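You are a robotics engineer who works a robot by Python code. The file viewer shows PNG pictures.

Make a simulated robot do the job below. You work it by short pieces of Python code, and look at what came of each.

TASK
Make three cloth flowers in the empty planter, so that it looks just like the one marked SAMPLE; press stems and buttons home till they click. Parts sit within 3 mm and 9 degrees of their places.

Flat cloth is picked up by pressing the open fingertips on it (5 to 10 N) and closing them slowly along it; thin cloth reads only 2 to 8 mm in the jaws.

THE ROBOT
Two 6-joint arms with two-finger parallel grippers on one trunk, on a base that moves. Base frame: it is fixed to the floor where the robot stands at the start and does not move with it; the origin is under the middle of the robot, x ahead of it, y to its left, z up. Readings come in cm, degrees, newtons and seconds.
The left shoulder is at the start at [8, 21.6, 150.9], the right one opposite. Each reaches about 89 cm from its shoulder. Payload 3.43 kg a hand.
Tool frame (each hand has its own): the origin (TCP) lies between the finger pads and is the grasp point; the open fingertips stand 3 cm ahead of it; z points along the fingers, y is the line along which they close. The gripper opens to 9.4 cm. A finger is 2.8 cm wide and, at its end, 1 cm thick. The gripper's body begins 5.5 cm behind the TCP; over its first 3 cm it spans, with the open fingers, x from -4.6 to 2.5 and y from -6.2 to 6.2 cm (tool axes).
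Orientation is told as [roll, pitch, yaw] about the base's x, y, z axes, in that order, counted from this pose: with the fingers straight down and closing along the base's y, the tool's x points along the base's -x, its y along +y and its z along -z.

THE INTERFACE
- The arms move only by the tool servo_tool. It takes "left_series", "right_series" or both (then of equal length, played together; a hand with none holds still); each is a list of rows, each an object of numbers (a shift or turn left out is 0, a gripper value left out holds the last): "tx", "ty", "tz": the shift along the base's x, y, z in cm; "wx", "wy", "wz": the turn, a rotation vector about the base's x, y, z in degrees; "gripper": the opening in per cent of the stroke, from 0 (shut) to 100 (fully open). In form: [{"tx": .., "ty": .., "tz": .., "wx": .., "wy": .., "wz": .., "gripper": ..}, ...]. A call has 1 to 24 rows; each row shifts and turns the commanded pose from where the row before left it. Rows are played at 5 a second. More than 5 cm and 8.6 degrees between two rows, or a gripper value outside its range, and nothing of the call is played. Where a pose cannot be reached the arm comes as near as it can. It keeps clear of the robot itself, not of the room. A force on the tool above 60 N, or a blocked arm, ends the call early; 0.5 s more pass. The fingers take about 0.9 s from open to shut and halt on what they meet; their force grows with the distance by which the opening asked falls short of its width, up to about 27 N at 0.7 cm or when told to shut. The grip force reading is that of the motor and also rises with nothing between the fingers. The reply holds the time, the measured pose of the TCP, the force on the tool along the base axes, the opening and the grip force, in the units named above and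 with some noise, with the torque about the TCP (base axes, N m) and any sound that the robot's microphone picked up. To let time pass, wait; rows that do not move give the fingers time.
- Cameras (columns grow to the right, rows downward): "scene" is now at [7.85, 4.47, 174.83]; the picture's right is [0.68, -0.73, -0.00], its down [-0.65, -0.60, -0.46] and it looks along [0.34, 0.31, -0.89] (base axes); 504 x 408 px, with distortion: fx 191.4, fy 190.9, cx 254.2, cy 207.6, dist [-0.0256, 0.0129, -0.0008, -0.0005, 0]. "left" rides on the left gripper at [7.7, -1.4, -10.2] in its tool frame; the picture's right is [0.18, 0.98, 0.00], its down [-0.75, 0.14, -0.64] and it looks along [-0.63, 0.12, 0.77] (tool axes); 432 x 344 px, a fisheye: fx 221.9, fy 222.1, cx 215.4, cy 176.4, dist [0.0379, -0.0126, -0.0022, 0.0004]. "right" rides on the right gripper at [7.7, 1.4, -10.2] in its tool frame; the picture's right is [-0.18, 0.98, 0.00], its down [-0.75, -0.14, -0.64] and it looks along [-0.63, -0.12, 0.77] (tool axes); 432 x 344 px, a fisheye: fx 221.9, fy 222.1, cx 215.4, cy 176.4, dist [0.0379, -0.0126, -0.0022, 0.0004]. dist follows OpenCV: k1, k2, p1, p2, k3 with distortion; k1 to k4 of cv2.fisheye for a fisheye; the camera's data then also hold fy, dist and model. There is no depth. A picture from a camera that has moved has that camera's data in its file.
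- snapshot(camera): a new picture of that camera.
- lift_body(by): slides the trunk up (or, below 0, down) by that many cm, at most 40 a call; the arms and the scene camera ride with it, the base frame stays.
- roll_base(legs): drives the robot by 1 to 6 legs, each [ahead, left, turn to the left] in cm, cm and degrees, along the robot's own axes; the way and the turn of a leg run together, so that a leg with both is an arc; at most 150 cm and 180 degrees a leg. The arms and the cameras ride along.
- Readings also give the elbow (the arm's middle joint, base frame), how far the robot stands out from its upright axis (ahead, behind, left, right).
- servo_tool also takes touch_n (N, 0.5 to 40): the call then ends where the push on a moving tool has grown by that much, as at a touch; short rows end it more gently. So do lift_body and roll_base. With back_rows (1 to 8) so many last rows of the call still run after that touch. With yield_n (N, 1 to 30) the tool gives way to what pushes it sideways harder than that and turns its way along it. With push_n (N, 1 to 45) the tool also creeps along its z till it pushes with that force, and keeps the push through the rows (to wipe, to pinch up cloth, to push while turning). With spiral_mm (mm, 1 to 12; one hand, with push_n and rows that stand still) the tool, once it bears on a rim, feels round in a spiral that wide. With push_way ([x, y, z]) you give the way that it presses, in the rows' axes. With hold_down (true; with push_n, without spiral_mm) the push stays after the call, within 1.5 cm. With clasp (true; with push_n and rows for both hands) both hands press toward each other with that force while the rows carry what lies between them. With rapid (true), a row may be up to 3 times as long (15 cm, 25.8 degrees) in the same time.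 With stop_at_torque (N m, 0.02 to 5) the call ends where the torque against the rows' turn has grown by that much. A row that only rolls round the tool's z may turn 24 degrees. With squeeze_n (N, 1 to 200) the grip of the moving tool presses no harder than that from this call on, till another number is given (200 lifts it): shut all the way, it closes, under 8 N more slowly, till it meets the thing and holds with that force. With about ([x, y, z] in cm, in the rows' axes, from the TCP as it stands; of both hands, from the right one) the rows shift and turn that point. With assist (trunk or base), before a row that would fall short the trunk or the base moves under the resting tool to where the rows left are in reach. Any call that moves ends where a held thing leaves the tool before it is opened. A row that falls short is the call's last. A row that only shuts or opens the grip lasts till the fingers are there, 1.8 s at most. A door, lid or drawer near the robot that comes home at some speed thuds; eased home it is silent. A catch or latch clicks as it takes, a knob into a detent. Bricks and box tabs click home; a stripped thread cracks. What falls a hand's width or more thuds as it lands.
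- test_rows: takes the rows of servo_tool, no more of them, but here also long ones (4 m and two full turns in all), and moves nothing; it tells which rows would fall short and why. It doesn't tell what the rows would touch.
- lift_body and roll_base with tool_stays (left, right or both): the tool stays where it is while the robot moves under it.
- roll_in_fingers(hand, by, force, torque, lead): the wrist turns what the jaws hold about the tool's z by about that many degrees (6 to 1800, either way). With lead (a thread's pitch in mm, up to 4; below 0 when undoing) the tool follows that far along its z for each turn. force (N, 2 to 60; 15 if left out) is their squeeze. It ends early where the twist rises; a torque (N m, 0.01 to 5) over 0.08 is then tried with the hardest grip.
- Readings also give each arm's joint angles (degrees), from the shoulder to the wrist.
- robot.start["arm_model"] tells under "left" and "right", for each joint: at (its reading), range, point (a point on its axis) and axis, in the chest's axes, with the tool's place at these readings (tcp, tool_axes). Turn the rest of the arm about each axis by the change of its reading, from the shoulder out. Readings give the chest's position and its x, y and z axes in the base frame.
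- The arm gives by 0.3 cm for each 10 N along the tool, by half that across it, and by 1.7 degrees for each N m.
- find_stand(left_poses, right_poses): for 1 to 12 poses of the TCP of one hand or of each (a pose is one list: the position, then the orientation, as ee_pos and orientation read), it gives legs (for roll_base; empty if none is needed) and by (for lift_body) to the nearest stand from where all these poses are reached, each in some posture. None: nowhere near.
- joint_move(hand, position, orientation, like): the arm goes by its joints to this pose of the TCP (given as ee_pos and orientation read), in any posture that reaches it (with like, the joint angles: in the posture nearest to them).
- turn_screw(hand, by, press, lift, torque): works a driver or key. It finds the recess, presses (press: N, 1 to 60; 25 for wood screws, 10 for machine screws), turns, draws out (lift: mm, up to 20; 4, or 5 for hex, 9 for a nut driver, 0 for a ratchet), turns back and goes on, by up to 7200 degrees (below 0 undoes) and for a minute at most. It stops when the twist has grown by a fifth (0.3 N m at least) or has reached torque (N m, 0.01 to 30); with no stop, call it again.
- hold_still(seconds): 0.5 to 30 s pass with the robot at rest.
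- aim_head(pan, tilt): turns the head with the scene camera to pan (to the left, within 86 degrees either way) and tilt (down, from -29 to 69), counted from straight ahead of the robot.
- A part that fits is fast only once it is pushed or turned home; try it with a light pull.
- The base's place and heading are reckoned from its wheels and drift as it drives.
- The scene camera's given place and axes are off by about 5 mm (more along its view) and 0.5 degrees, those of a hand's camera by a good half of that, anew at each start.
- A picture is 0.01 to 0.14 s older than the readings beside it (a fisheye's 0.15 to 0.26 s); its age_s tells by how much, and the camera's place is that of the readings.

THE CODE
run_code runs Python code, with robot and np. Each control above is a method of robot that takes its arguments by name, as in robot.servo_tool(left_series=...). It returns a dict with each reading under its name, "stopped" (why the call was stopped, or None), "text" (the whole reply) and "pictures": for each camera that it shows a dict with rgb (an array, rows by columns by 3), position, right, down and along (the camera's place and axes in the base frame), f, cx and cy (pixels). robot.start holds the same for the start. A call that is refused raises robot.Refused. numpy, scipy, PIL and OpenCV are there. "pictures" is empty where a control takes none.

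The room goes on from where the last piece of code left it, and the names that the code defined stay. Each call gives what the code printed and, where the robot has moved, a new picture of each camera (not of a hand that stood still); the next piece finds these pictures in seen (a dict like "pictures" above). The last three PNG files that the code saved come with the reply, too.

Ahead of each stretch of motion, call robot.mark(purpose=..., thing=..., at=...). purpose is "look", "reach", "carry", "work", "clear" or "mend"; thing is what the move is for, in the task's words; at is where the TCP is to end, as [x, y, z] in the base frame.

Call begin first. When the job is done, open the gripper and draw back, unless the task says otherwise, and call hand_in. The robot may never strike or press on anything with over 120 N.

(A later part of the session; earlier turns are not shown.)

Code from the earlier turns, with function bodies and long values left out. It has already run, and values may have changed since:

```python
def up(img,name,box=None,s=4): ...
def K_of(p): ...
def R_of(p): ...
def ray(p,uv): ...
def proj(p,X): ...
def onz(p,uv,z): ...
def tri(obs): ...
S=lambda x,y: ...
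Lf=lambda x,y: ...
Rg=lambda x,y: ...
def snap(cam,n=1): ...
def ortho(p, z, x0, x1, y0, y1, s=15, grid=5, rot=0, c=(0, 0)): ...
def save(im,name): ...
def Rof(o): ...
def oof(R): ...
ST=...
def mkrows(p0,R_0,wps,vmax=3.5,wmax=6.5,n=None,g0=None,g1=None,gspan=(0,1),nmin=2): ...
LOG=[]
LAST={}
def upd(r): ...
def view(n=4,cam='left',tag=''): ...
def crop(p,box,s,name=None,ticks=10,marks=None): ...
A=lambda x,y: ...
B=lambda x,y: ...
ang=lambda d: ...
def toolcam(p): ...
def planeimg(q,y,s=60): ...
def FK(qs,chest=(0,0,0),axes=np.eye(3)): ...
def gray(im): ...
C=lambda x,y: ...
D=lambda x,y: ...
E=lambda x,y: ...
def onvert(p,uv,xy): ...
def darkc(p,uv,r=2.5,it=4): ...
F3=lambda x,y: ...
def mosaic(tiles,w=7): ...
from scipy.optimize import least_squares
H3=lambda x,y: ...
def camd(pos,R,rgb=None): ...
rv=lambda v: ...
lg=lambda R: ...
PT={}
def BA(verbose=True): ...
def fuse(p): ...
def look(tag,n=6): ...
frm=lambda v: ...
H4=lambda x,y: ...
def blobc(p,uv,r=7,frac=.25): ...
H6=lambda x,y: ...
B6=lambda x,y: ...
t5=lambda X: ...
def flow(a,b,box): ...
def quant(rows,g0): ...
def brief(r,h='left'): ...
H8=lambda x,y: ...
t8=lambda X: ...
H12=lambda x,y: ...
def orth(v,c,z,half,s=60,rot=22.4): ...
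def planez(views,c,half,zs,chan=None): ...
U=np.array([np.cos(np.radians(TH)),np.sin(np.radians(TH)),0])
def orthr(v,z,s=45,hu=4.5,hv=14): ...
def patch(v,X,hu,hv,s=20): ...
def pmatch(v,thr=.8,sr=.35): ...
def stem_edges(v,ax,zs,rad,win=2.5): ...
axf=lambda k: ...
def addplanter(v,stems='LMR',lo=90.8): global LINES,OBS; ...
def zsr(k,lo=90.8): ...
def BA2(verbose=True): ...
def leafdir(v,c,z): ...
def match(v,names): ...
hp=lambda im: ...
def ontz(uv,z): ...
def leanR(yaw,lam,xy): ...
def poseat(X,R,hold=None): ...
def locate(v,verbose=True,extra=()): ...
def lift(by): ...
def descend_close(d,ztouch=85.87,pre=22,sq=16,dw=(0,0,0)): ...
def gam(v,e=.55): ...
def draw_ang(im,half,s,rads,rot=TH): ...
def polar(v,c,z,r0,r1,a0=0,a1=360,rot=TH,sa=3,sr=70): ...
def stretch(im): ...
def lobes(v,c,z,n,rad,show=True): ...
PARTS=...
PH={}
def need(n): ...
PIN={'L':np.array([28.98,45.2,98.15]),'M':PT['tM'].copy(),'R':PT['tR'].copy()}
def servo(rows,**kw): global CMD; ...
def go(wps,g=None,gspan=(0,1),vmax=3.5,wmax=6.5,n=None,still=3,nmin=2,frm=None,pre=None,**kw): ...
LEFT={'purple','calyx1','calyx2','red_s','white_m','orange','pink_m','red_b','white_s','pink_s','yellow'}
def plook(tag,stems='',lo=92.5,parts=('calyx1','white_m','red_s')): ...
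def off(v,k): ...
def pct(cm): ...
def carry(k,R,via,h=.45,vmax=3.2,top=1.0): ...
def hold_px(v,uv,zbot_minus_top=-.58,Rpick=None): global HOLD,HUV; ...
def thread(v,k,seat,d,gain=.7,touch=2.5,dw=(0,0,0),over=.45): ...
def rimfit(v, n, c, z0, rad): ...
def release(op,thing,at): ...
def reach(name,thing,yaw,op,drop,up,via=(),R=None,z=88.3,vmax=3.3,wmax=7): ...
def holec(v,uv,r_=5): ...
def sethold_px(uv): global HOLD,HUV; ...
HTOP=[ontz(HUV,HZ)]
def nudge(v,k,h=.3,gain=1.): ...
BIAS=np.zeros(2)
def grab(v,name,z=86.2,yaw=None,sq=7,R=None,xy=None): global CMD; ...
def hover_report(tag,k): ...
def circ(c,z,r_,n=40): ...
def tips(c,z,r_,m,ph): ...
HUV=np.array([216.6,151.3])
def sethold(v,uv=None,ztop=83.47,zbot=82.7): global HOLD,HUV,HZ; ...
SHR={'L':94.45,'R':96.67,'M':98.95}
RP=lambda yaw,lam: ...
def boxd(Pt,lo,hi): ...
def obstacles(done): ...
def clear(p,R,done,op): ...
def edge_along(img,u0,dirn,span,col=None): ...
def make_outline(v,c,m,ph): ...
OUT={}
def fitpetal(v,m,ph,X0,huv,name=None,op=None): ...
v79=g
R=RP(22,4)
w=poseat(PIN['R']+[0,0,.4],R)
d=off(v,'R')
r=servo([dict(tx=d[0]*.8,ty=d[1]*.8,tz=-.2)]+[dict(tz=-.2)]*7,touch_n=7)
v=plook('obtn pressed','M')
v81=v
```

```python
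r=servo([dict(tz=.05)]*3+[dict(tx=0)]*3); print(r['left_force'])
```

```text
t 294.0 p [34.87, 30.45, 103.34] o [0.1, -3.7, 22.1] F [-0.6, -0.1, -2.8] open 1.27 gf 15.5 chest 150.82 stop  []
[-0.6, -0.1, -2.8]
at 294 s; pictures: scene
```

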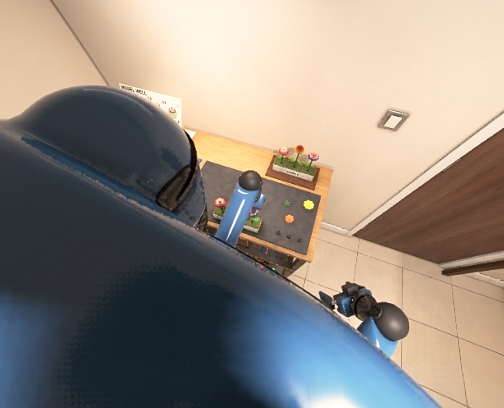

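```python
def tst(p,R):
    p0=np.array(ST['left']['p']); R0=Rof(ST['left']['o']); d=np.array(p)-p0; w=lg(R@R0.T)
    t=robot.test_rows(left_series=[dict(tx=float(d[0]),ty=float(d[1]),tz=float(d[2]),wx=float(w[0]),wy=float(w[1]),wz=float(w[2]))]); return t['text'][:110]
for yaw in (-13.7,15.4,22.3,34.1,41.1,51.3,58.3):
    for lam in (4,5,6,7,8):
        R=RP(yaw,lam); out=[]
        for h in (.4,.8,1.2):
            p=PIN['M']+[0,0,h]-R@np.array([0,0,3.55]); out.append(tst(p,R).startswith('every'))
        print(yaw,lam,out,end=' | ')
    print()
print(robot.start['arm_model']['left'] if False else [j.get('range') for j in robot.start['arm_model']['left']['joints']] if 'joints' in robot.start['arm_model']['left'] else robot.start['arm_model']['left'].keys())
```

```text
-13.7 4 [False, False, False] | -13.7 5 [False, False, False] | -13.7 6 [True, False, False] | -13.7 7 [True, True, False] | -13.7 8 [True, True, True] | 
15.4 4 [True, False, False] | 15.4 5 [True, True, False] | 15.4 6 [True, True, True] | 15.4 7 [True, True, True] | 15.4 8 [True, True, True] | 
22.3 4 [True, False, False] | 22.3 5 [True, True, False] | 22.3 6 [True, True, True] | 22.3 7 [True, True, True] | 22.3 8 [True, True, True] | 
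34.1 4 [True, False, False] | 34.1 5 [True, True, False] | 34.1 6 [True, True, True] | 34.1 7 [True, True, True] | 34.1 8 [True, True, True] | 
41.1 4 [True, False, False] | 41.1 5 [True, True, True] | 41.1 6 [True, True, True] | 41.1 7 [True, True, True] | 41.1 8 [True, True, True] | 
51.3 4 [True, False, False] | 51.3 5 [True, True, False] | 51.3 6 [True, True, True] | 51.3 7 [True, True, True] | 51.3 8 [True, True, True] | 
58.3 4 [True, False, False] | 58.3 5 [True, True, False] | 58.3 6 [True, True, True] | 58.3 7 [True, True, True] | 58.3 8 [True, True, True] | 
dict_keys(['at', 'range', 'point', 'axis', 'slides', 'tcp', 'tool_axes'])
at 294 s; pictures: scene
```

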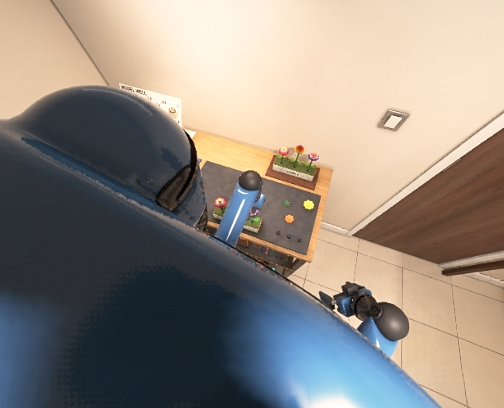

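```python
for name,yaw in (('calyx2',20.6),('calyx2',56.6),('yellow',22.4),('orange',25.8),('red_s',34.3),('bbtn',30)):
    R=RP(yaw,6); res=[]
    for drop in range(0,14):
        p=np.r_[PT[name][:2],85.9+drop]; p[:2]-=(R@np.array([0,0,2.5]))[:2]
        if tst(p,R).startswith('every'): res.append(drop); break
    print(name,yaw,res,PT[name],PH.get(name))
print(LEFT, PARTS)
```

```text
calyx2 20.6 [0] [57.11 25.26 83.46] 38.63963909095255
calyx2 56.6 [0] [57.11 25.26 83.46] 38.63963909095255
yellow 22.4 [3] [64.28 15.8  83.41] 44.94923365148923
orange 25.8 [0] [50.56 18.4  83.46] 38.65910805960952
red_s 34.3 [0] [32.71 67.83 83.39] 34.267631244135075
bbtn 30 [0] [47.99 42.78 83.89] None
{'orange', 'yellow', 'red_s', 'calyx2'} {'calyx1': (5, 1.85, 83.45), 'calyx2': (5, 1.85, 83.45), 'calyx3': (5, 1.85, 83.45), 'purple': (8, 2.9, 84.0), 'yellow': (8, 2.9, 84.0), 'red_b': (8, 2.9, 84.0), 'white_m': (7, 2.35, 83.85), 'orange': (7, 2.35, 83.85), 'pink_m': (7, 2.35, 83.85), 'white_s': (6, 1.8, 83.65), 'red_s': (6, 1.8, 83.65), 'pink_s': (6, 1.8, 83.65)}
at 294 s; pictures: scene
```

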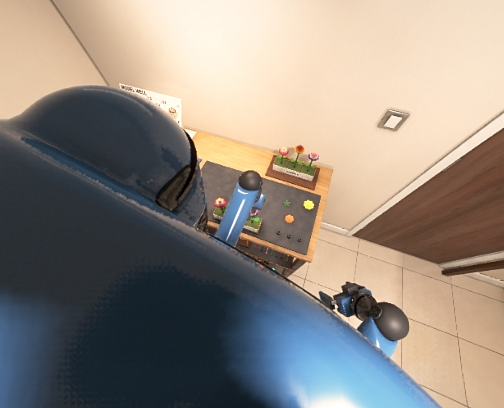

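```python
CMD=v81['tp'][:2].copy()
r=release(2.5,'orange button',[38,31.5,105.2])
p0=np.r_[CMD,103.3]
v=reach('calyx2','calyx',20.6,4.9,0,(104.6,),via=[(np.r_[(p0+U*4.5)[:2],105.0],(0,-5,22),2.0)],R=RP(20.6,6)); v82=v
print(r['left_joint angles'])
```

```text
t 295.1 p [34.97, 30.39, 103.39] o [0.1, -3.7, 22.1] F [0.6, -0.1, -0.1] open 2.48 gf 0.0 chest 150.82 stop  []
t 298.3 p [56.92, 25.34, 88.14] o [-0.1, -6.2, 20.6] F [-0.5, 0.9, -0.1] open 4.93 gf 0.1 chest 150.82 stop  []
over calyx2 tool [56.98 25.24 88.15] [-0.06 -6.21 20.59]
yellow [0.  0.2]; calyx2 [-0.2  0.1]; 
  loc over calyx2 [56.96 25.24 88.15] [-0.06 -6.21 20.59] n 2 0 cost 2.4
  err [0.09 0.07]
  lobes (5, np.float64(34.396685452591164)) 38.63963909095255
[17.8, -11.6, 0.0, 125.0, -0.4, -109.6, 4.2]
at 298 s; pictures: scene, left, a.png
```

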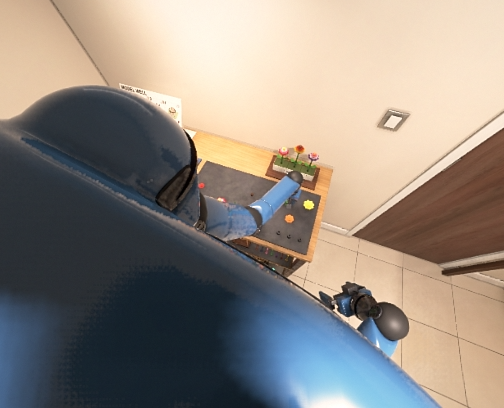

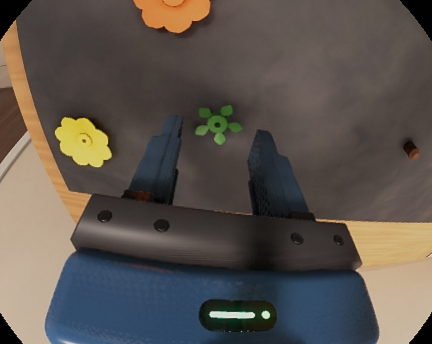

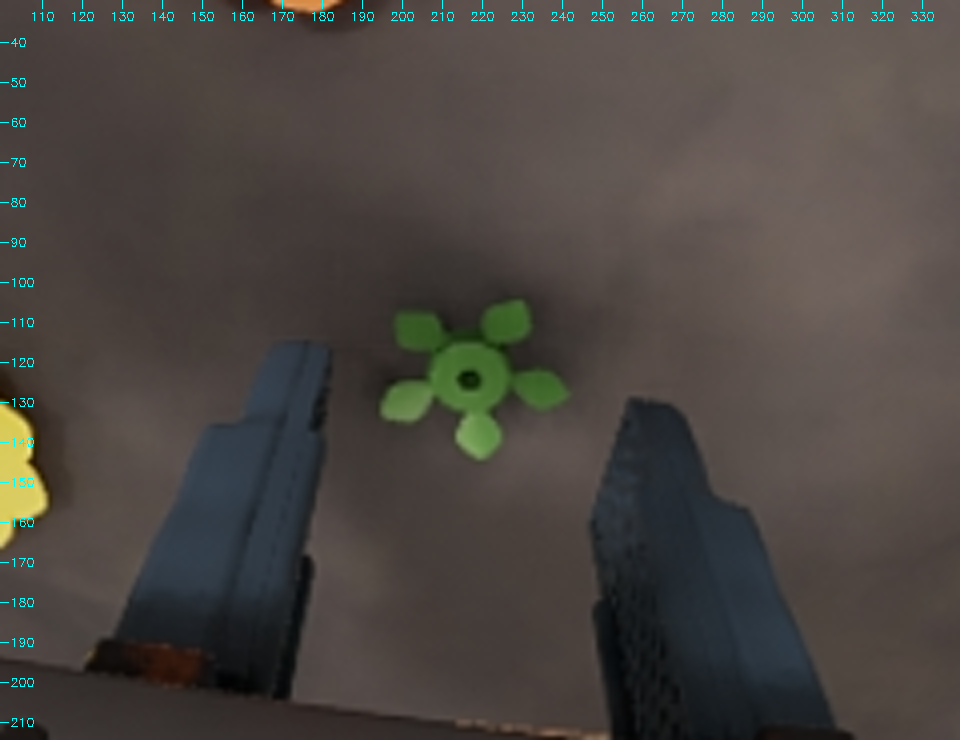

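```python
c0=onz(v82['c'],holec(v82,(216.7,124.3),4.6),83.47); print(c0)
for z in (83.3,83.45,83.6):
    A=[]
    for u in [(242,128),(219.5,144.5),(194.3,133.5),(198.2,107.3),(230.5,104.5)]:
        X=onz(v82['c'],u,z)-c0; A.append((round(np.degrees(np.arctan2(X[1],X[0]))%72,1),round(np.hypot(*X[:2]),2)))
    print(z,A)
print(lobes(v82,c0,83.45,5,1.85))
crop(gam(v82,.8),(185,95,250,155),14,'a.png',ticks=5)
```

```text
[57.1  25.26 83.47]
83.3 [(np.float64(37.5), np.float64(1.95)), (np.float64(36.8), np.float64(2.04)), (np.float64(41.5), np.float64(2.01)), (np.float64(39.8), np.float64(1.91)), (np.float64(36.4), np.float64(1.87))]
83.45 [(np.float64(40.3), np.float64(1.91)), (np.float64(37.2), np.float64(1.93)), (np.float64(39.1), np.float64(1.95)), (np.float64(37.8), np.float64(1.96)), (np.float64(37.8), np.float64(1.93))]
83.6 [(np.float64(43.2), np.float64(1.88)), (np.float64(37.6), np.float64(1.81)), (np.float64(36.5), np.float64(1.88)), (np.float64(35.9), np.float64(2.01)), (np.float64(39.1), np.float64(2.0))]
(5, np.float64(34.25058278811354))
at 298 s; pictures: a.png
```

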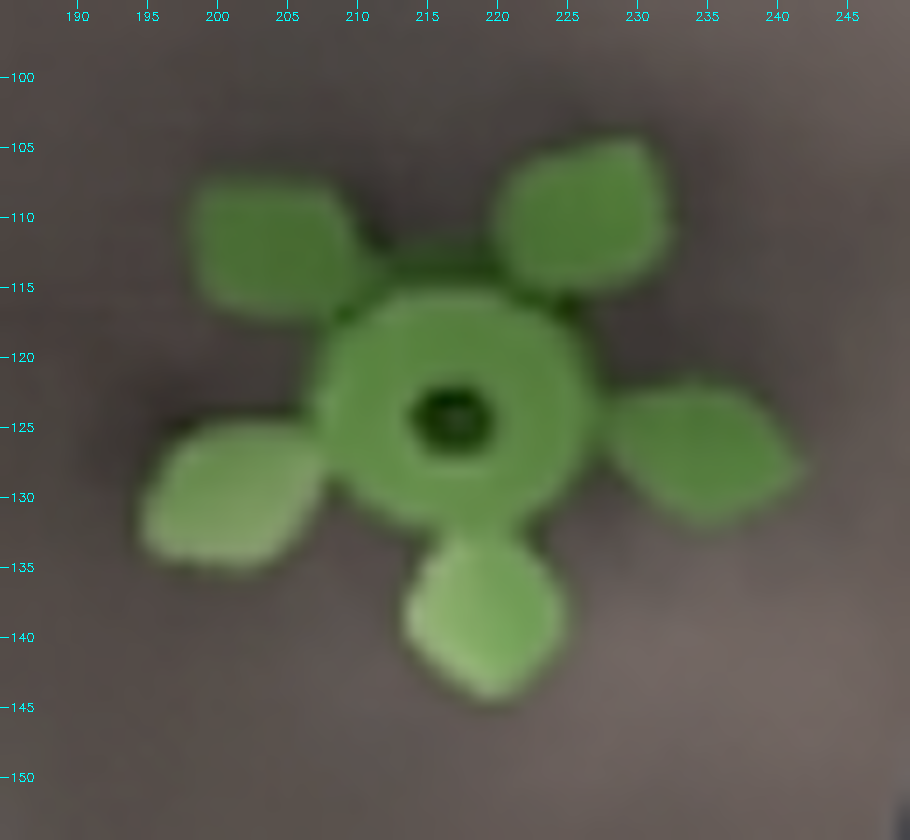

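```python
robot.mark(purpose='reach',thing='calyx',at=[56.87,25.17,86.13])
g=grab(v82,'calyx2',z=86.13,R=RP(20.6,6),xy=c0); v83=g; print(g['tp'])
```

```text
move [-0.09 -0.07 -2.02] [-0.02  0.21  0.02]
t 299.6 p [56.78, 25.12, 86.06] o [-0.1, -6.2, 20.6] F [-0.8, -0.3, 0.5] open 4.93 gf 0.0 chest 150.82 stop  []
t 301.7 p [56.83, 25.03, 86.15] o [-0.1, -6.3, 20.6] F [0.1, 0.0, 0.8] open 3.43 gf 7.2 chest 150.82 stop  []
grip calyx2 tool [56.81 25.   86.17] [-0.08 -6.3  20.61]
yellow [-0.9  0.5]; 
  loc grip calyx2 [56.78 25.04 86.12] [-0.07 -6.3  20.61] n 1 0 cost 1.4
  hole px [214.11 142.98] bottom [ 0.03 -0.15  3.44]
[56.78 25.04 86.12]
at 302 s; pictures: scene, left, a.png
```

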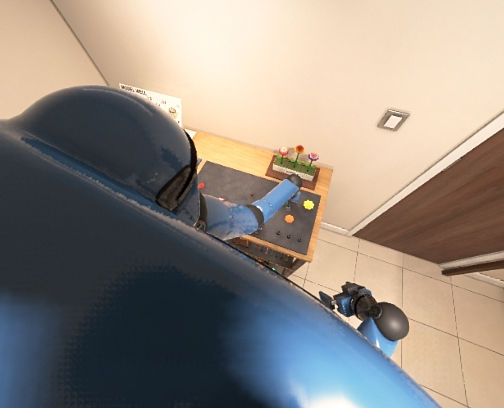

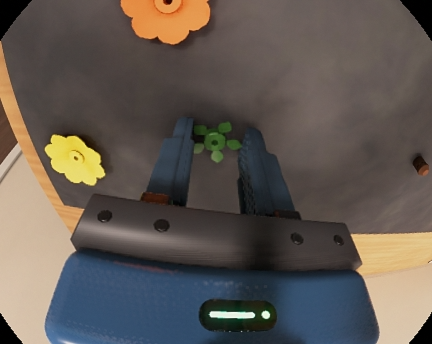

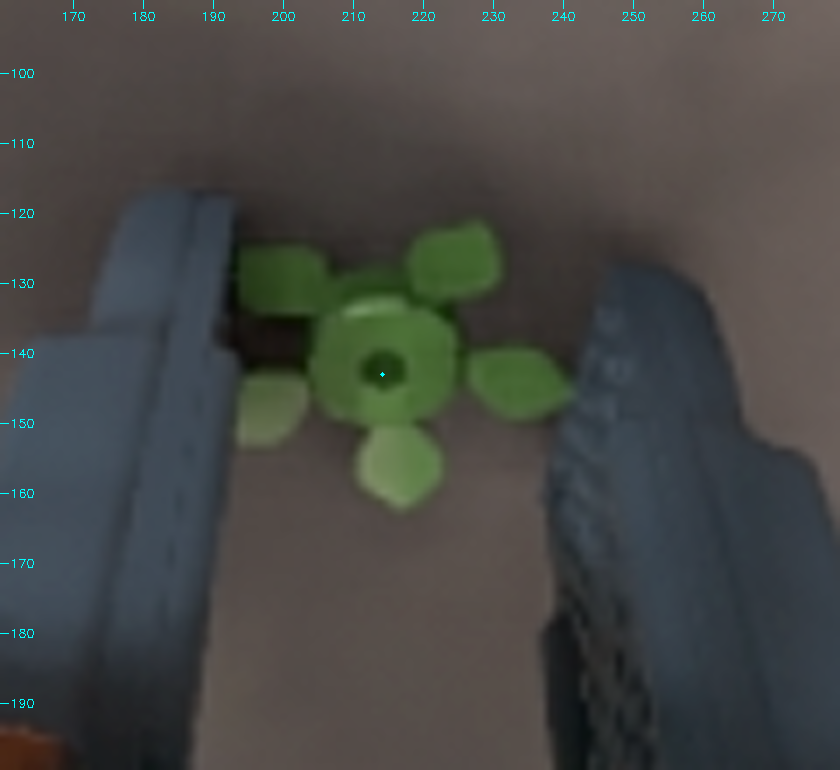

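```python
R=RP(58.3,6.3); w=poseat(PIN['M']+[0,0,.4],R); print(w, clear(w[0]-[0,0,4.2],R,'LR',4.4))
robot.mark(purpose='carry',thing='calyx',at=[float(a) for a in w[0]])
r=carry('M',R,[(np.array([55.5,26.2,92]),(0,-6.3,24)),(np.array([41,38.5,106.6]),(0,-6.3,53))],top=.4,h=.4)
v,d=hover_report('calyx over M','M'); v84=v
```

```text
(array([ 31.73,  37.62, 106.5 ]), array([ 0. , -6.3, 58.3])) {'fing': 0.0, 'rail': 5.3, 'blue': 8.3, 'cam': 8.3}
t 305.4 p [31.73, 37.68, 106.61] o [0.1, -5.9, 58.2] F [0.7, -0.3, -0.6] open 3.43 gf 6.8 chest 150.82 stop  []
  loc calyx over M [ 31.72  37.59 106.57] [ 0.09 -5.81 58.27] n 12 0 cost 8.8
  err vs cmd [-0.01 -0.03]
  hole now [214.28 142.36] was [214.11 142.98]
  hub bottom [ 32.02  37.78 103.15] to pin [ 0.02  0.06 -0.47] in tool [-0.01  0.01  0.48]
at 305 s; pictures: scene, left, a.png
```

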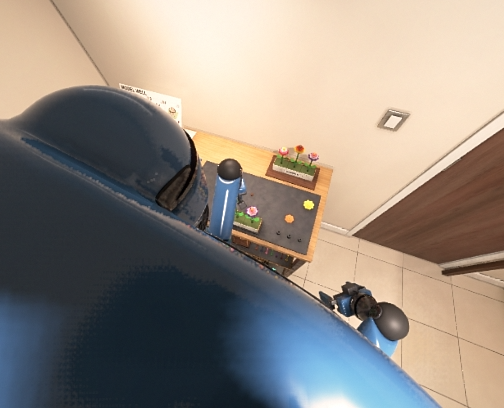

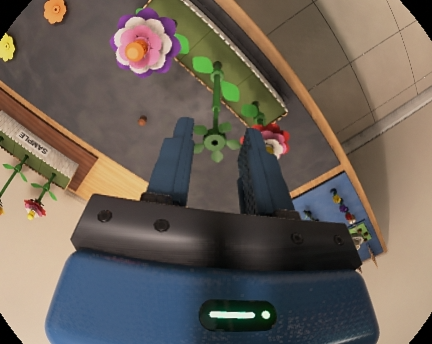

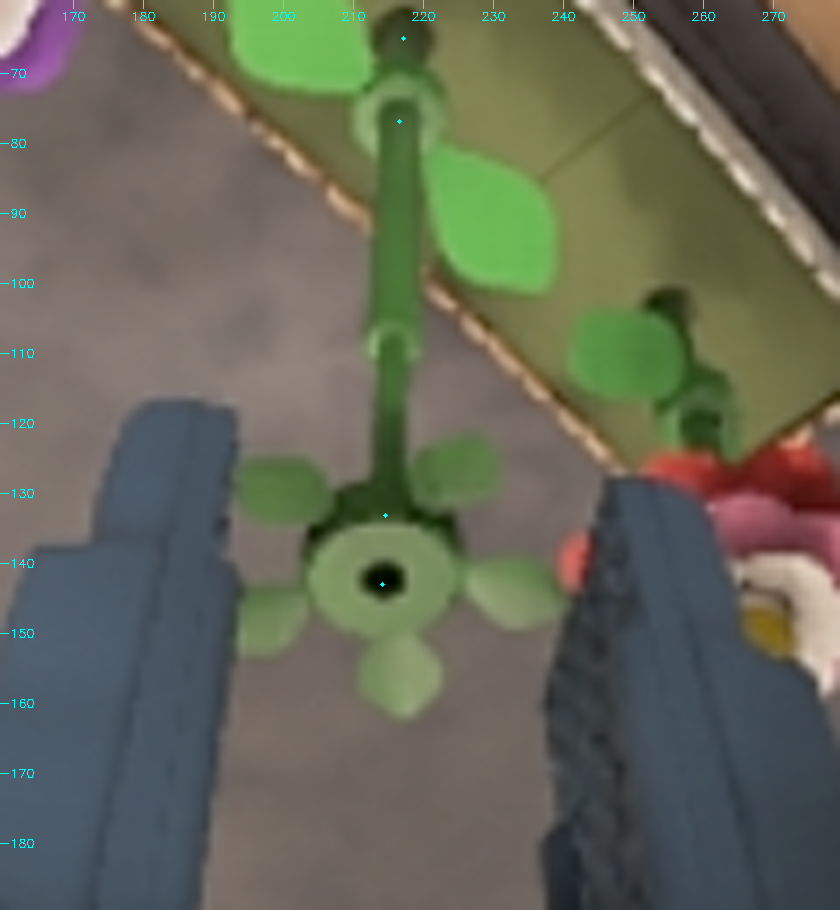

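```python
print(proj(v84['c'],[np.r_[PIN['M'][:2],SHR['M']]]))
robot.mark(purpose='carry',thing='calyx',at=[31.73,37.62,102.4])
g=thread(v84,'M',SHR['M'],d,gain=.6); v85=g
crop(gam(g,.8),(160,60,280,190),7,'a.png',marks=[HUV])
```

```text
[[215.42 108.53]]
t 308.6 p [31.63, 37.82, 102.41] o [0.1, -5.9, 58.2] F [-0.2, -0.5, 1.2] open 3.43 gf 7.2 chest 150.82 stop stopped in row 14 (left hand): the force on the tool changed by as much as was asked; the  []
  F [0.3, 0.2, -0.4]
  loc threaded M [ 31.65  37.64 102.48] [ 0.08 -5.85 58.26] n 14 0 cost 10.9
  err vs cmd [-0.09 -0.01]
  hub bottom [31.94 37.84 99.06] to pin [ 0.1  -0.    3.62] in tool [-0.42 -0.08 -3.6 ]
at 309 s; pictures: scene, left, a.png
```

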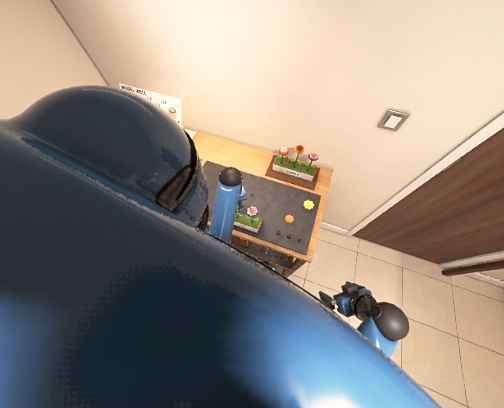

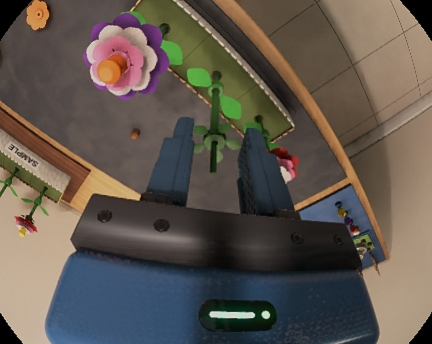

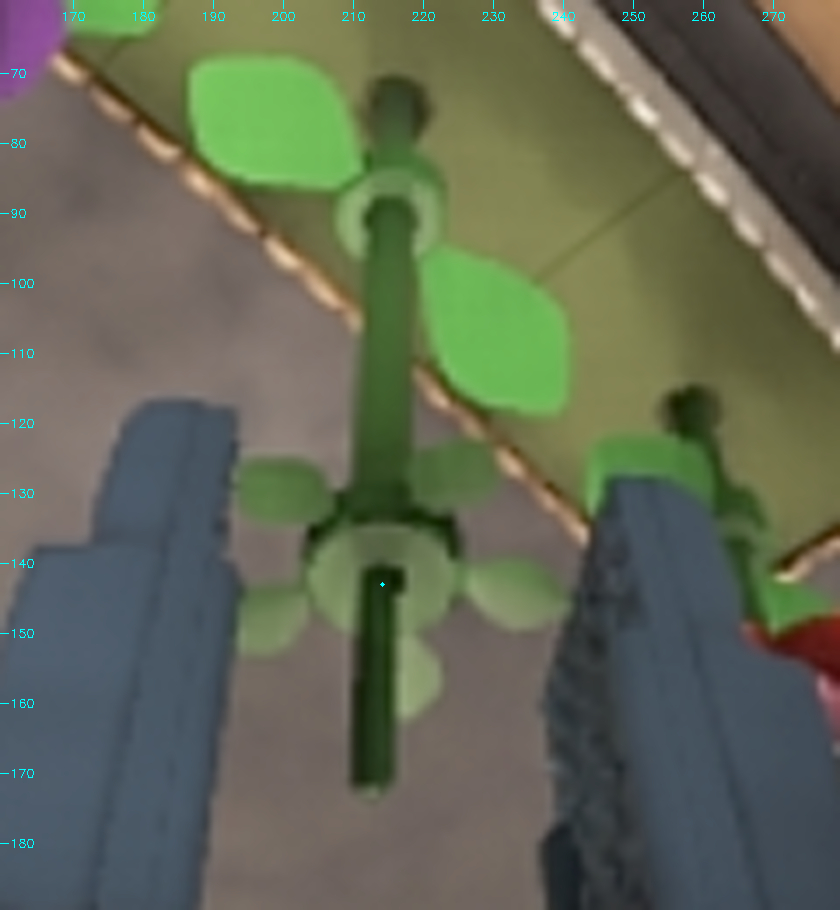

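```python
CMD=v85['tp'][:2].copy()
r=release(4.4,'calyx',[31.65,37.64,106.4])
v=reach('yellow','big yellow petal',22.4,6.8,8,(106.4,),via=[(np.array([42,34.5,106.2]),(0,-6,46),2.0)],R=RP(22.4,6)); v86=v
print(ST['left'].keys())
```

```text
t 309.9 p [31.64, 37.83, 102.38] o [0.1, -5.9, 58.2] F [0.5, 0.4, -0.2] open 4.42 gf 0.2 chest 150.82 stop  []
t 313.6 p [64.09, 15.74, 96.37] o [0.2, -5.8, 22.4] F [-0.7, 0.1, -0.3] open 6.76 gf 0.1 chest 150.82 stop  []
t 315.1 p [64.17, 15.65, 88.54] o [0.1, -5.8, 22.4] F [0.1, 0.6, -0.5] open 6.76 gf 0.0 chest 143.01 stop  []
over yellow tool [64.2  15.64 88.56] [ 0.1  -5.81 22.46]
orange [-0.2  0.6]; yellow [-0.4  0.6]; 
  loc over yellow [64.15 15.64 88.54] [ 0.1  -5.81 22.47] n 2 0 cost 1.7
  err [ 0.11 -0.06]
  lobes (8, np.float64(44.867504465678095)) 44.94923365148923
dict_keys(['p', 'o'])
at 316 s; pictures: scene, right, left, a.png
```

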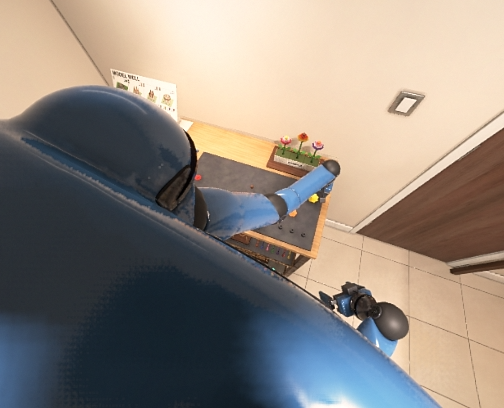

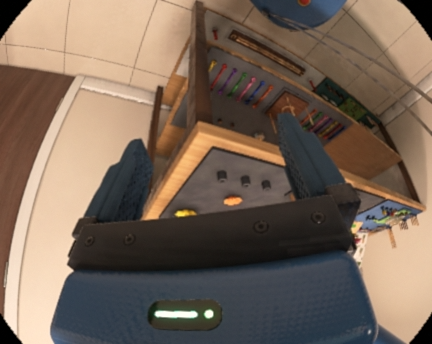

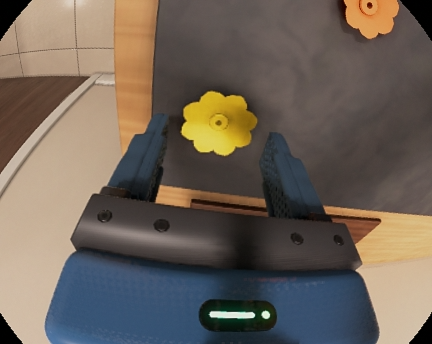

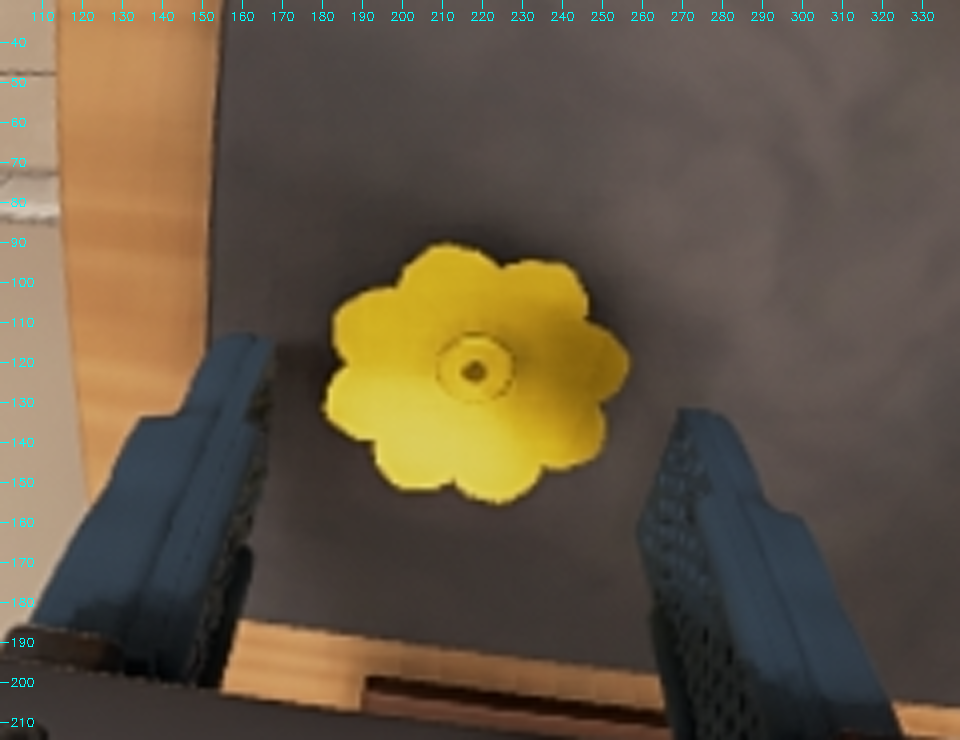

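```python
robot.mark(purpose='reach',thing='big yellow petal',at=[64.04,15.7,86.25])
g=grab(v86,'yellow',z=86.25,R=RP(22.4,6)); v87=g; print(g['tp'])
X,Rt=fitpetal(g,8,44.9,g['tp']+g['tR']@HTOP[0],HUV,name='b.png',op=5.42)
```

```text
move [-0.14  0.04 -2.29] [-0.02 -0.22 -0.08]
t 316.9 p [63.98, 15.8, 86.32] o [-0.1, -6.2, 22.5] F [-0.4, 0.2, 0.3] open 6.76 gf 0.1 chest 143.0 stop  []
t 318.9 p [63.99, 15.78, 86.19] o [-0.1, -6.2, 22.5] F [-0.3, 0.3, 0.0] open 5.44 gf 4.2 chest 143.0 stop  []
grip yellow tool [64.04 15.78 86.23] [-0.05 -6.27 22.56]
orange [0.3 0.3]; 
  loc grip yellow [64.04 15.77 86.22] [-0.06 -6.26 22.56] n 1 0 cost 3.5
  hole px [216.71 141.55] bottom [0.11 0.01 3.53]
[64.04 15.77 86.22]
  petal shift [-0.03 -0.01  0.01] tilt/yaw (base) [ 0.22  0.17 -0.13] in tool [-0.25  0.07  0.16] n 63 cost 18.4
at 319 s; pictures: scene, left, a.png, b.png
```

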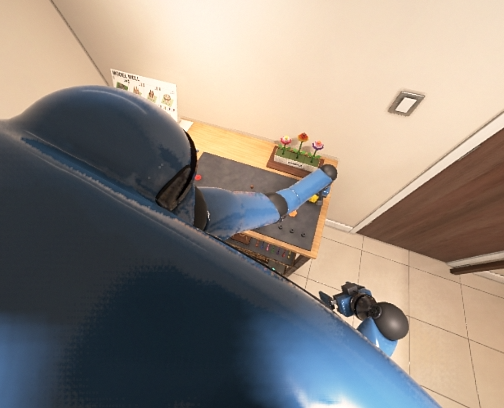

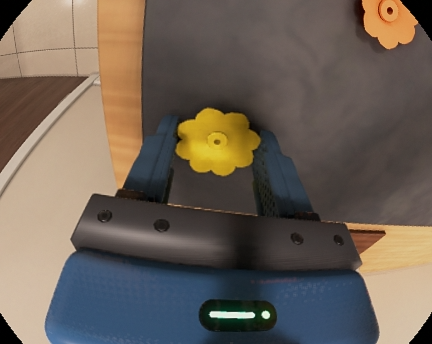

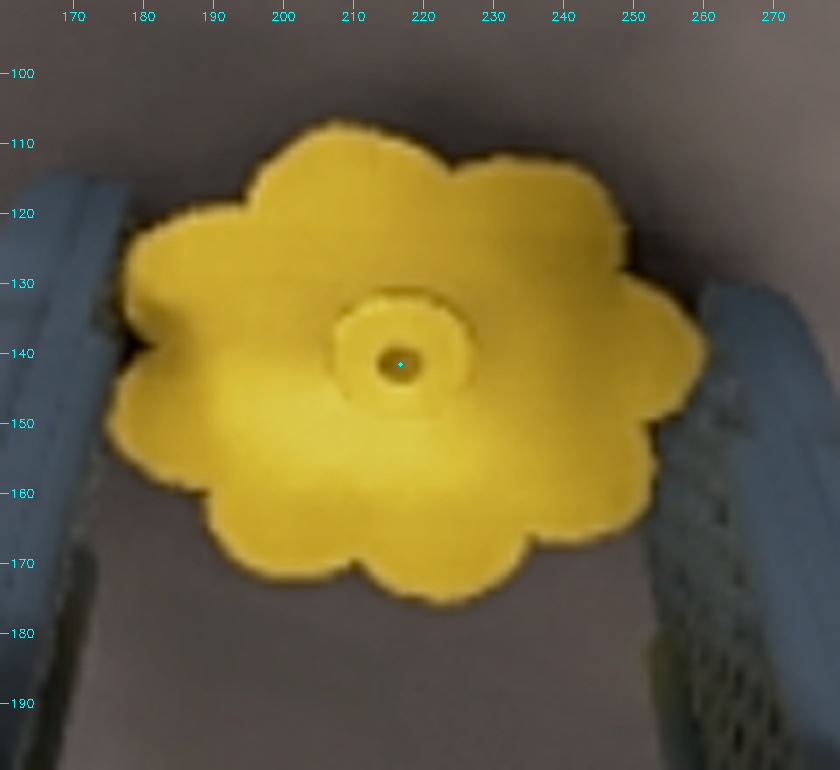

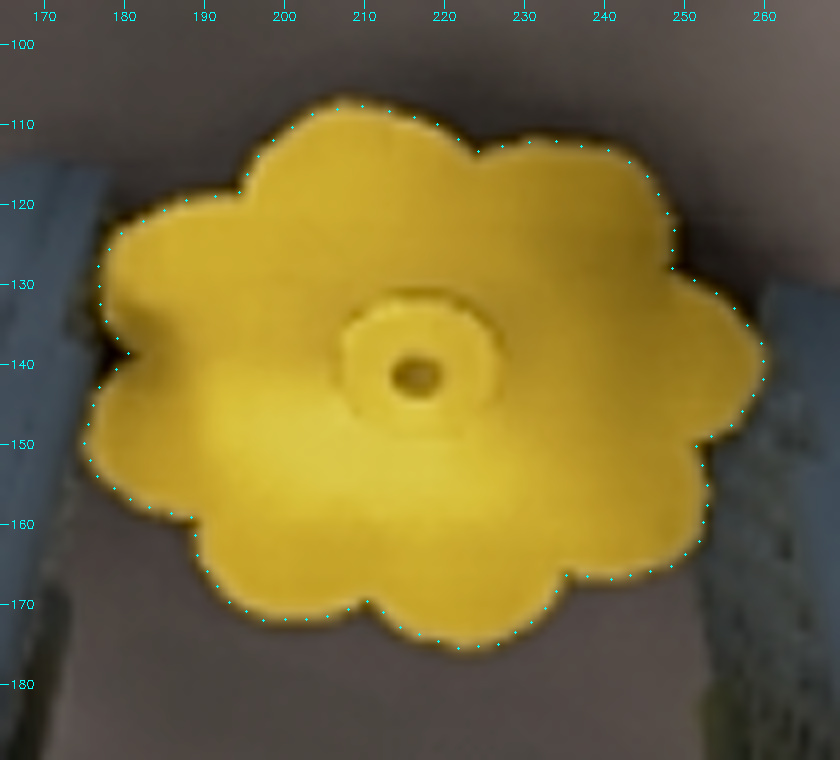

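```python
R=RP(34.2,6.2); w=poseat(PIN['M']+[0,0,.4],R); print(w)
robot.mark(purpose='carry',thing='big yellow petal',at=[float(a) for a in w[0]])
r=lift(7.9)
r=carry('M',R,[(np.array([44,33.5,106.6]),(0,-6.2,31))],top=.4,h=.4)
v,d=hover_report('yellow over M','M'); v88=v
X,Rt=fitpetal(v,8,11.6,v['tp']+v['tR']@HTOP[0],holec(v,HUV),op=5.42)
```

```text
(array([ 31.82,  37.68, 106.6 ]), array([ 0. , -6.2, 34.2]))
t 320.6 p [64.05, 15.94, 94.12] o [0.0, -6.1, 22.5] F [0.5, 0.5, 0.0] open 4.67 gf 0.1 chest 150.69 stop the held thing left the tool; the commanded pose is now the measured one ['stopped: the held thing left the tool; the commanded pose is now the measured one']
t 325.2 p [31.73, 37.61, 106.7] o [0.0, -6.3, 34.2] F [-0.5, 0.7, 0.3] open 0.01 gf 10.0 chest 150.7 stop  []
  loc yellow over M [ 31.82  37.63 106.68] [ 0.01 -6.25 34.18] n 18 0 cost 5.8
  err vs cmd [-0.   -0.05]
  hole now [214.51 141.24] was [216.71 141.55]
  hub bottom [ 32.04  37.79 103.16] to pin [ 0.    0.05 -0.48] in tool [0.02 0.04 0.48]
  petal shift [ 0.34  0.1  -0.45] tilt/yaw (base) [ 0.24 -4.08  4.54] in tool [ 1.58 -3.51 -4.74] n 12 cost 11.8
at 325 s; pictures: scene, right, left, a.png
```

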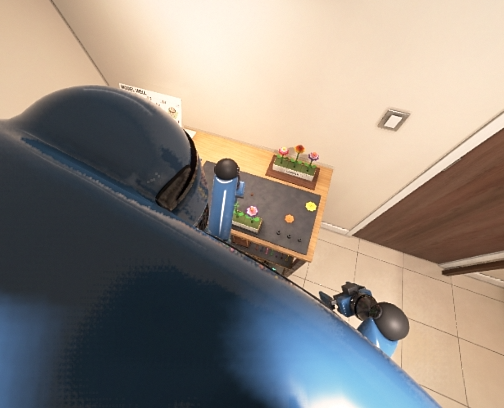

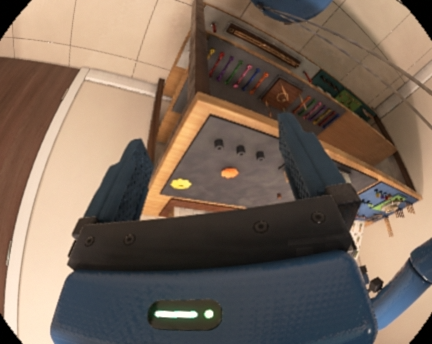

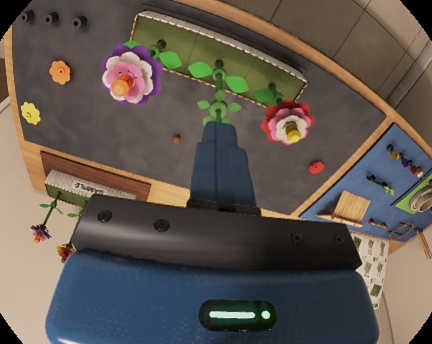

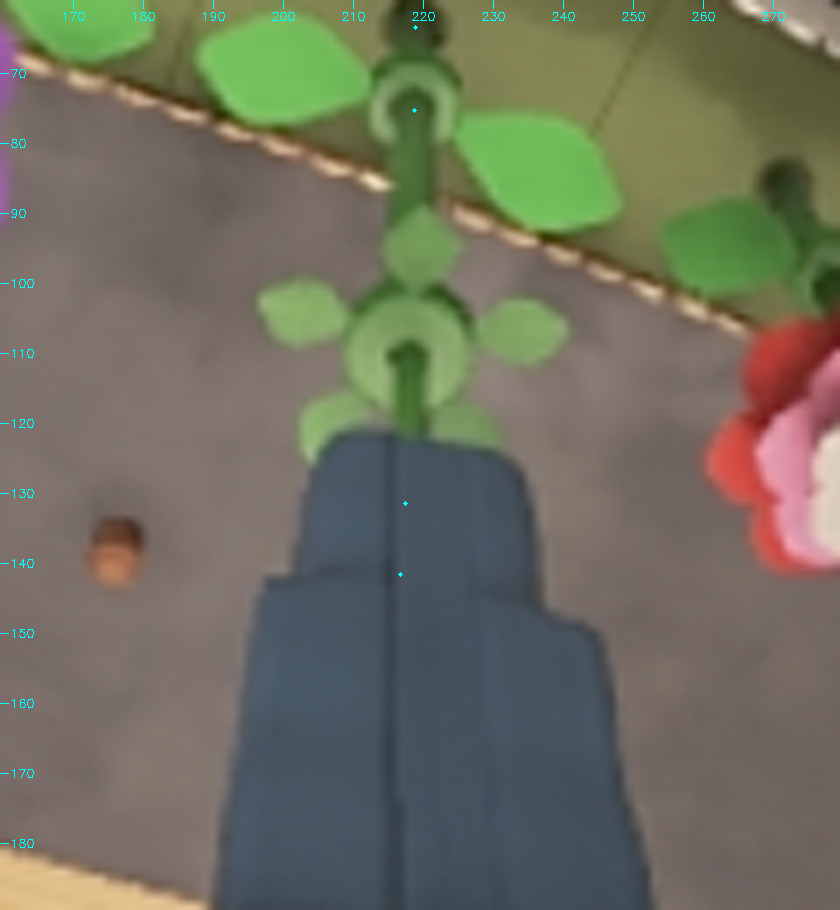

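```python
crop(v88,(5,80,65,140),12,'a.png',marks=list(proj(v88['c'],[PT['yellow']])))
pr=robot.snapshot(camera='right')['pictures']['right']; ps=robot.snapshot(camera='scene')['pictures']['scene']
crop(pr,(160,165,205,200),16,'b.png',ticks=5); crop(ps,(295,190,330,222),20,'c.png',ticks=5)
```

```text
at 325 s; pictures: a.png, b.png, c.png
```

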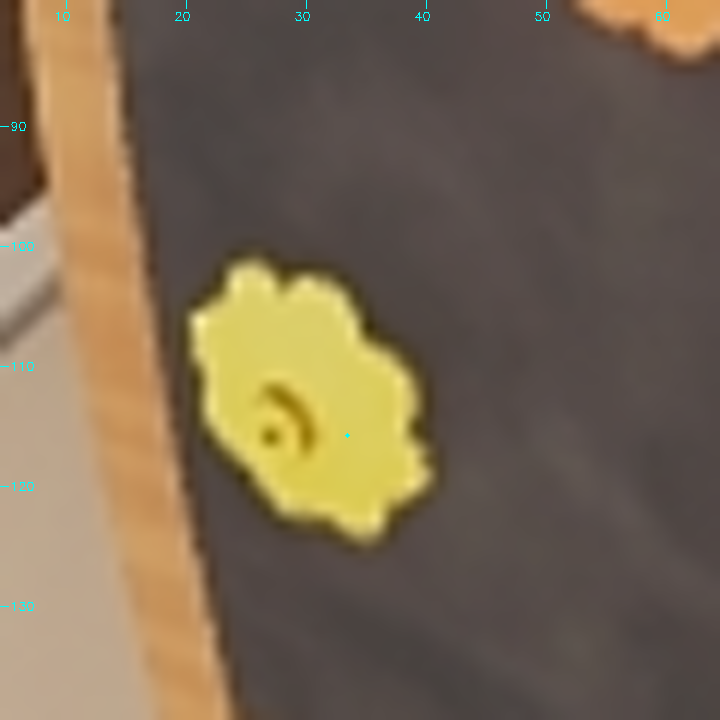

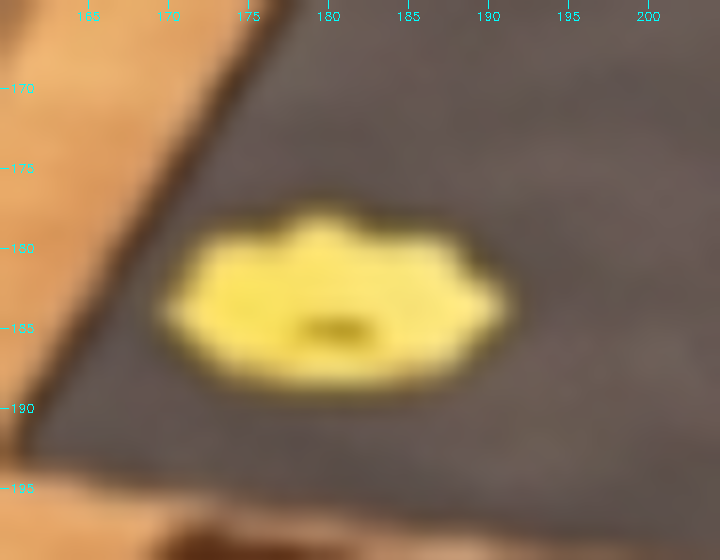

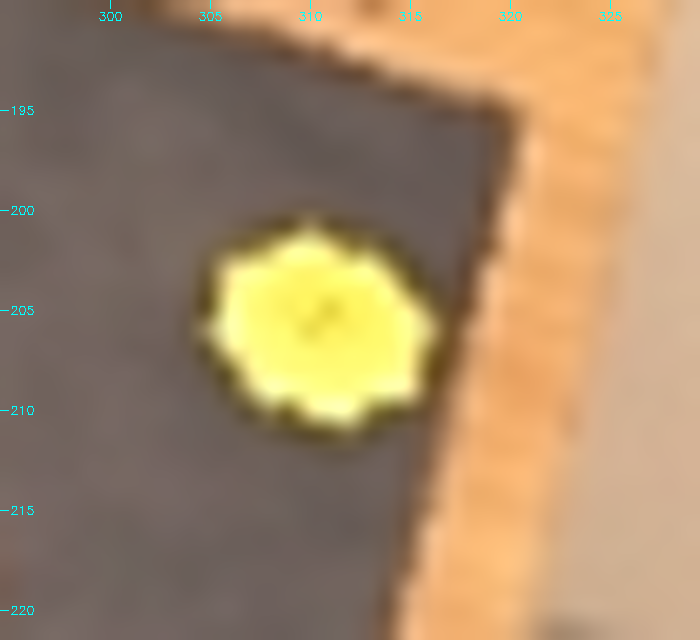

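```python
for z in (83.47,84.0,84.1): print(z,onz(v88['c'],(27.0,115.7),z))
tipsuv=[(25.5,101.0),(31.5,102.4),(38,109.6),(40.6,119),(35.2,124.6),(28.5,122.6),(21.5,114),(20.3,106)]
for z in (82.75,84.0):
    P_=np.array([onz(v88['c'],u,z) for u in tipsuv]); print(z,P_.mean(0),np.linalg.norm(P_-P_.mean(0),axis=1).round(2))
am=robot.start['arm_model']['right']; print(am['range']); print(np.round(am['point'],1)); print(np.round(am['axis'],2)); print(am['tcp'],am['at'])
print(OUT[8][:13].round(2))
```

```text
83.47 [65.41 14.18 83.47]
84.0 [64.76 14.46 84.  ]
84.1 [64.63 14.52 84.1 ]
82.75 [64.86 14.38 82.75] [2.88 2.93 2.88 3.07 3.16 3.14 2.98 2.93]
84.0 [63.37 15.02 84.  ] [2.77 2.82 2.77 2.95 3.04 3.02 2.87 2.82]
[[-107.0, 107.0], [-66.0, 124.0], [0.0, 0.0], [2.0, 147.0], [-164.0, 164.0], [-115.0, 115.0], [-172.0, 172.0]]
[[  8.  -21.6  10.2]
 [  8.  -21.6   0. ]
 [ 10.7 -19.8 -10.4]
 [ 20.1 -13.8 -33.4]
 [ 29.2  -8.  -32.8]
 [ 46.    2.7 -24.3]
 [ 46.    2.7 -31.3]]
[[ 0.    0.   -1.  ]
 [ 0.54 -0.84  0.  ]
 [ 0.    0.    0.  ]
 [ 0.54 -0.84  0.  ]
 [ 0.77  0.49  0.39]
 [ 0.54 -0.84  0.  ]
 [ 0.    0.   -1.  ]]
[45.97, 2.7, -44.81] [-32.57, 17.51, 0.0, 95.68, 0.0, -113.2, 32.58]
[[2.88 0.   0.49]
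 [2.88 0.19 0.49]
 [2.78 0.37 0.46]
 [2.69 0.54 0.44]
 [2.56 0.69 0.41]
 [2.41 0.82 0.38]
 [2.25 0.93 0.34]
 [2.26 1.12 0.37]
 [2.3  1.33 0.42]
 [2.27 1.51 0.44]
 [2.22 1.7  0.46]
 [2.16 1.9  0.49]
 [2.04 2.04 0.49]]
at 325 s; pictures: none, as the robot has not moved
```

```python
for l in LOG:
    if 'left_opening' in l and l['left_grasp_force']>2 and l['left_opening']>0.5: print((l['time_s'],l['left_opening'],l['left_grasp_force'],round(l['left_ee_pos'][2],1)),end=' ')
print()
def fk(h,q,chest):
    am=robot.start['arm_model'][h]; T=np.eye(4)
    for a0,p,ax,qq in zip(am['at'],am['point'],am['axis'],q):
        ax=np.array(ax,float)
        if np.linalg.norm(ax)<.5: continue
        Rj=rv(ax/np.linalg.norm(ax)*(qq-a0)); A=np.eye(4); A[:3,:3]=Rj; A[:3,3]=np.array(p)-Rj@np.array(p); T=T@A
    return T[:3,:3]@np.array(am['tcp'])+T[:3,3]+[0,0,chest], T[:3,:3]@np.array(am['tool_axes']).T
def ik(h,p,R,chest,q0):
    q0=np.array(q0,float)
    def res(q):
        a,b=fk(h,q,chest); return np.r_[a-p,lg(b@R.T)*.3,(q-q0)*1e-4]
    s=least_squares(res,q0); return s.x,s.cost
q=LAST['right_joint angles']; a,b=fk('right',q,150.7); print(a,oof(b),ST['right'])
C=np.array([51,24,101.])
for psi in (40,50,60,70):
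    Rr=rv([0,0,psi])@rv([0,-90,0])@Rof((0,0,0)); dd=Rr[:,2]
    q1,c1=ik('right',C-.8*dd,Rr,143,[-40,10,0,70,0,-20,0]); q2,c2=ik('right',C-8*dd,Rr,143,q1)
    print(psi,q1.round(0),round(c1,3),q2.round(0))
```

```text
(14.4, 0.59, 26.8, 96.8) (18.3, 0.59, 27.1, 102.2) (20.9, 0.59, 26.5, 98.5) (22.3, 0.59, 27.1, 98.5) (22.8, 0.59, 26.9, 98.5) (24.0, 0.59, 27.3, 98.5) (29.3, 0.57, 26.9, 94.6) (32.0, 0.57, 27.0, 99.7) (34.7, 0.57, 26.5, 96.4) (36.0, 0.57, 27.3, 96.4) (41.4, 0.57, 26.8, 93.3) (45.3, 0.57, 27.1, 98.4) (48.1, 0.61, 26.7, 95.1) (49.4, 0.61, 27.2, 95.1) (58.5, 1.46, 15.7, 85.8) (61.4, 1.46, 15.9, 104.2) (63.6, 1.46, 15.2, 101.1) (65.1, 1.46, 15.4, 99.9) (65.6, 1.46, 15.2, 99.9) (68.2, 1.46, 15.4, 95.4) (68.7, 1.46, 15.7, 95.4) (80.0, 1.47, 16.1, 85.8) (81.5, 1.47, 15.8, 94.0) (84.9, 1.47, 16.0, 106.2) (87.2, 1.47, 15.7, 103.3) (90.2, 1.46, 16.0, 97.7) (90.7, 1.46, 15.4, 97.7) (101.7, 1.48, 15.6, 85.9) (106.0, 1.48, 15.9, 101.9) (108.0, 1.48, 15.9, 99.1) (110.7, 1.47, 15.5, 94.0) (111.2, 1.47, 15.3, 94.0) (122.0, 3.38, 7.7, 86.2) (122.6, 3.38, 7.5, 86.1) (125.4, 3.38, 7.2, 102.0) (126.4, 3.38, 7.5, 101.8) (129.7, 3.38, 7.5, 97.8) (130.2, 3.38, 7.1, 97.8) (140.4, 5.42, 6.9, 86.2) (142.8, 5.42, 7.2, 101.0) (145.8, 5.42, 7.1, 102.0) (148.6, 5.42, 7.3, 98.6) (149.2, 5.42, 6.8, 98.6) (158.7, 4.37, 5.2, 86.2) (160.4, 4.37, 5.1, 95.0) (163.5, 4.37, 5.3, 102.2) (164.5, 4.37, 5.0, 101.8) (166.4, 4.37, 5.3, 99.6) (166.9, 4.37, 4.8, 99.6) (176.6, 3.12, 6.4, 86.0) (178.2, 3.12, 5.7, 95.1) (181.1, 3.12, 6.3, 102.0) (183.1, 3.12, 6.3, 100.5) (183.6, 3.12, 6.0, 100.5) (195.2, 1.29, 16.5, 86.2) (196.8, 1.29, 16.6, 95.3) (200.7, 1.29, 15.9, 102.3) (203.1, 1.29, 16.5, 100.9) (203.6, 1.29, 16.1, 100.9) (204.8, 1.29, 16.1, 100.9) (212.5, 3.47, 6.2, 86.2) (215.4, 3.47, 5.5, 104.3) (218.5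, 3.47, 6.1, 100.2) (219.0, 3.47, 5.5, 100.2) (227.0, 5.44, 5.4, 86.1) (230.9, 5.44, 5.0, 104.4) (231.9, 5.44, 5.0, 104.1) (234.8, 5.44, 5.8, 100.9) (235.4, 5.44, 5.4, 100.9) (244.5, 4.38, 6.1, 86.1) (249.0, 4.34, 5.1, 104.2) (250.9, 4.34, 5.0, 102.6) (265.1, 3.13, 6.6, 86.1) (268.2, 3.13, 6.9, 106.1) (272.3, 3.13, 7.3, 104.0) (273.7, 3.13, 7.0, 103.0) (274.2, 3.13, 6.7, 103.0) (285.3, 1.27, 15.9, 86.3) (287.0, 1.27, 15.5, 95.3) (290.4, 1.27, 16.3, 104.6) (292.8, 1.27, 15.6, 103.3) (294.0, 1.27, 15.5, 103.3) (301.7, 3.43, 7.2, 86.2) (305.4, 3.43, 6.8, 106.6) (308.6, 3.43, 7.2, 102.4) (309.1, 3.43, 6.7, 102.4) (318.9, 5.44, 4.2, 86.2) 
[ 30.11 -13.85 105.99] [ -0.23 -20.28  59.89] {'p': array([ 30.1 , -13.75, 105.98]), 'o': array([ -0.2, -20.2,  59.8])}
40 [-50.  11.   0.  73.  59.  12. -58.] 0.0 [-52.  -1.  -0.  87.  74.  13. -73.]
50 [-45.  11.  -0.  73. -40.   8.  40.] 0.0 [-44.  -1.  -0.  88. -60.   7.  59.]
60 [-40.  12.  -0.  71. -72.  21.  71.] 0.0 [-36.   1.  -0.  85. -81.  24.  81.]
70 [ -36.   15.   -0.   67.  101.  -35. -104.] 0.0 [-29.   5.  -0.  80.  95. -41. -97.]
at 325 s; pictures: none, as the robot has not moved
```

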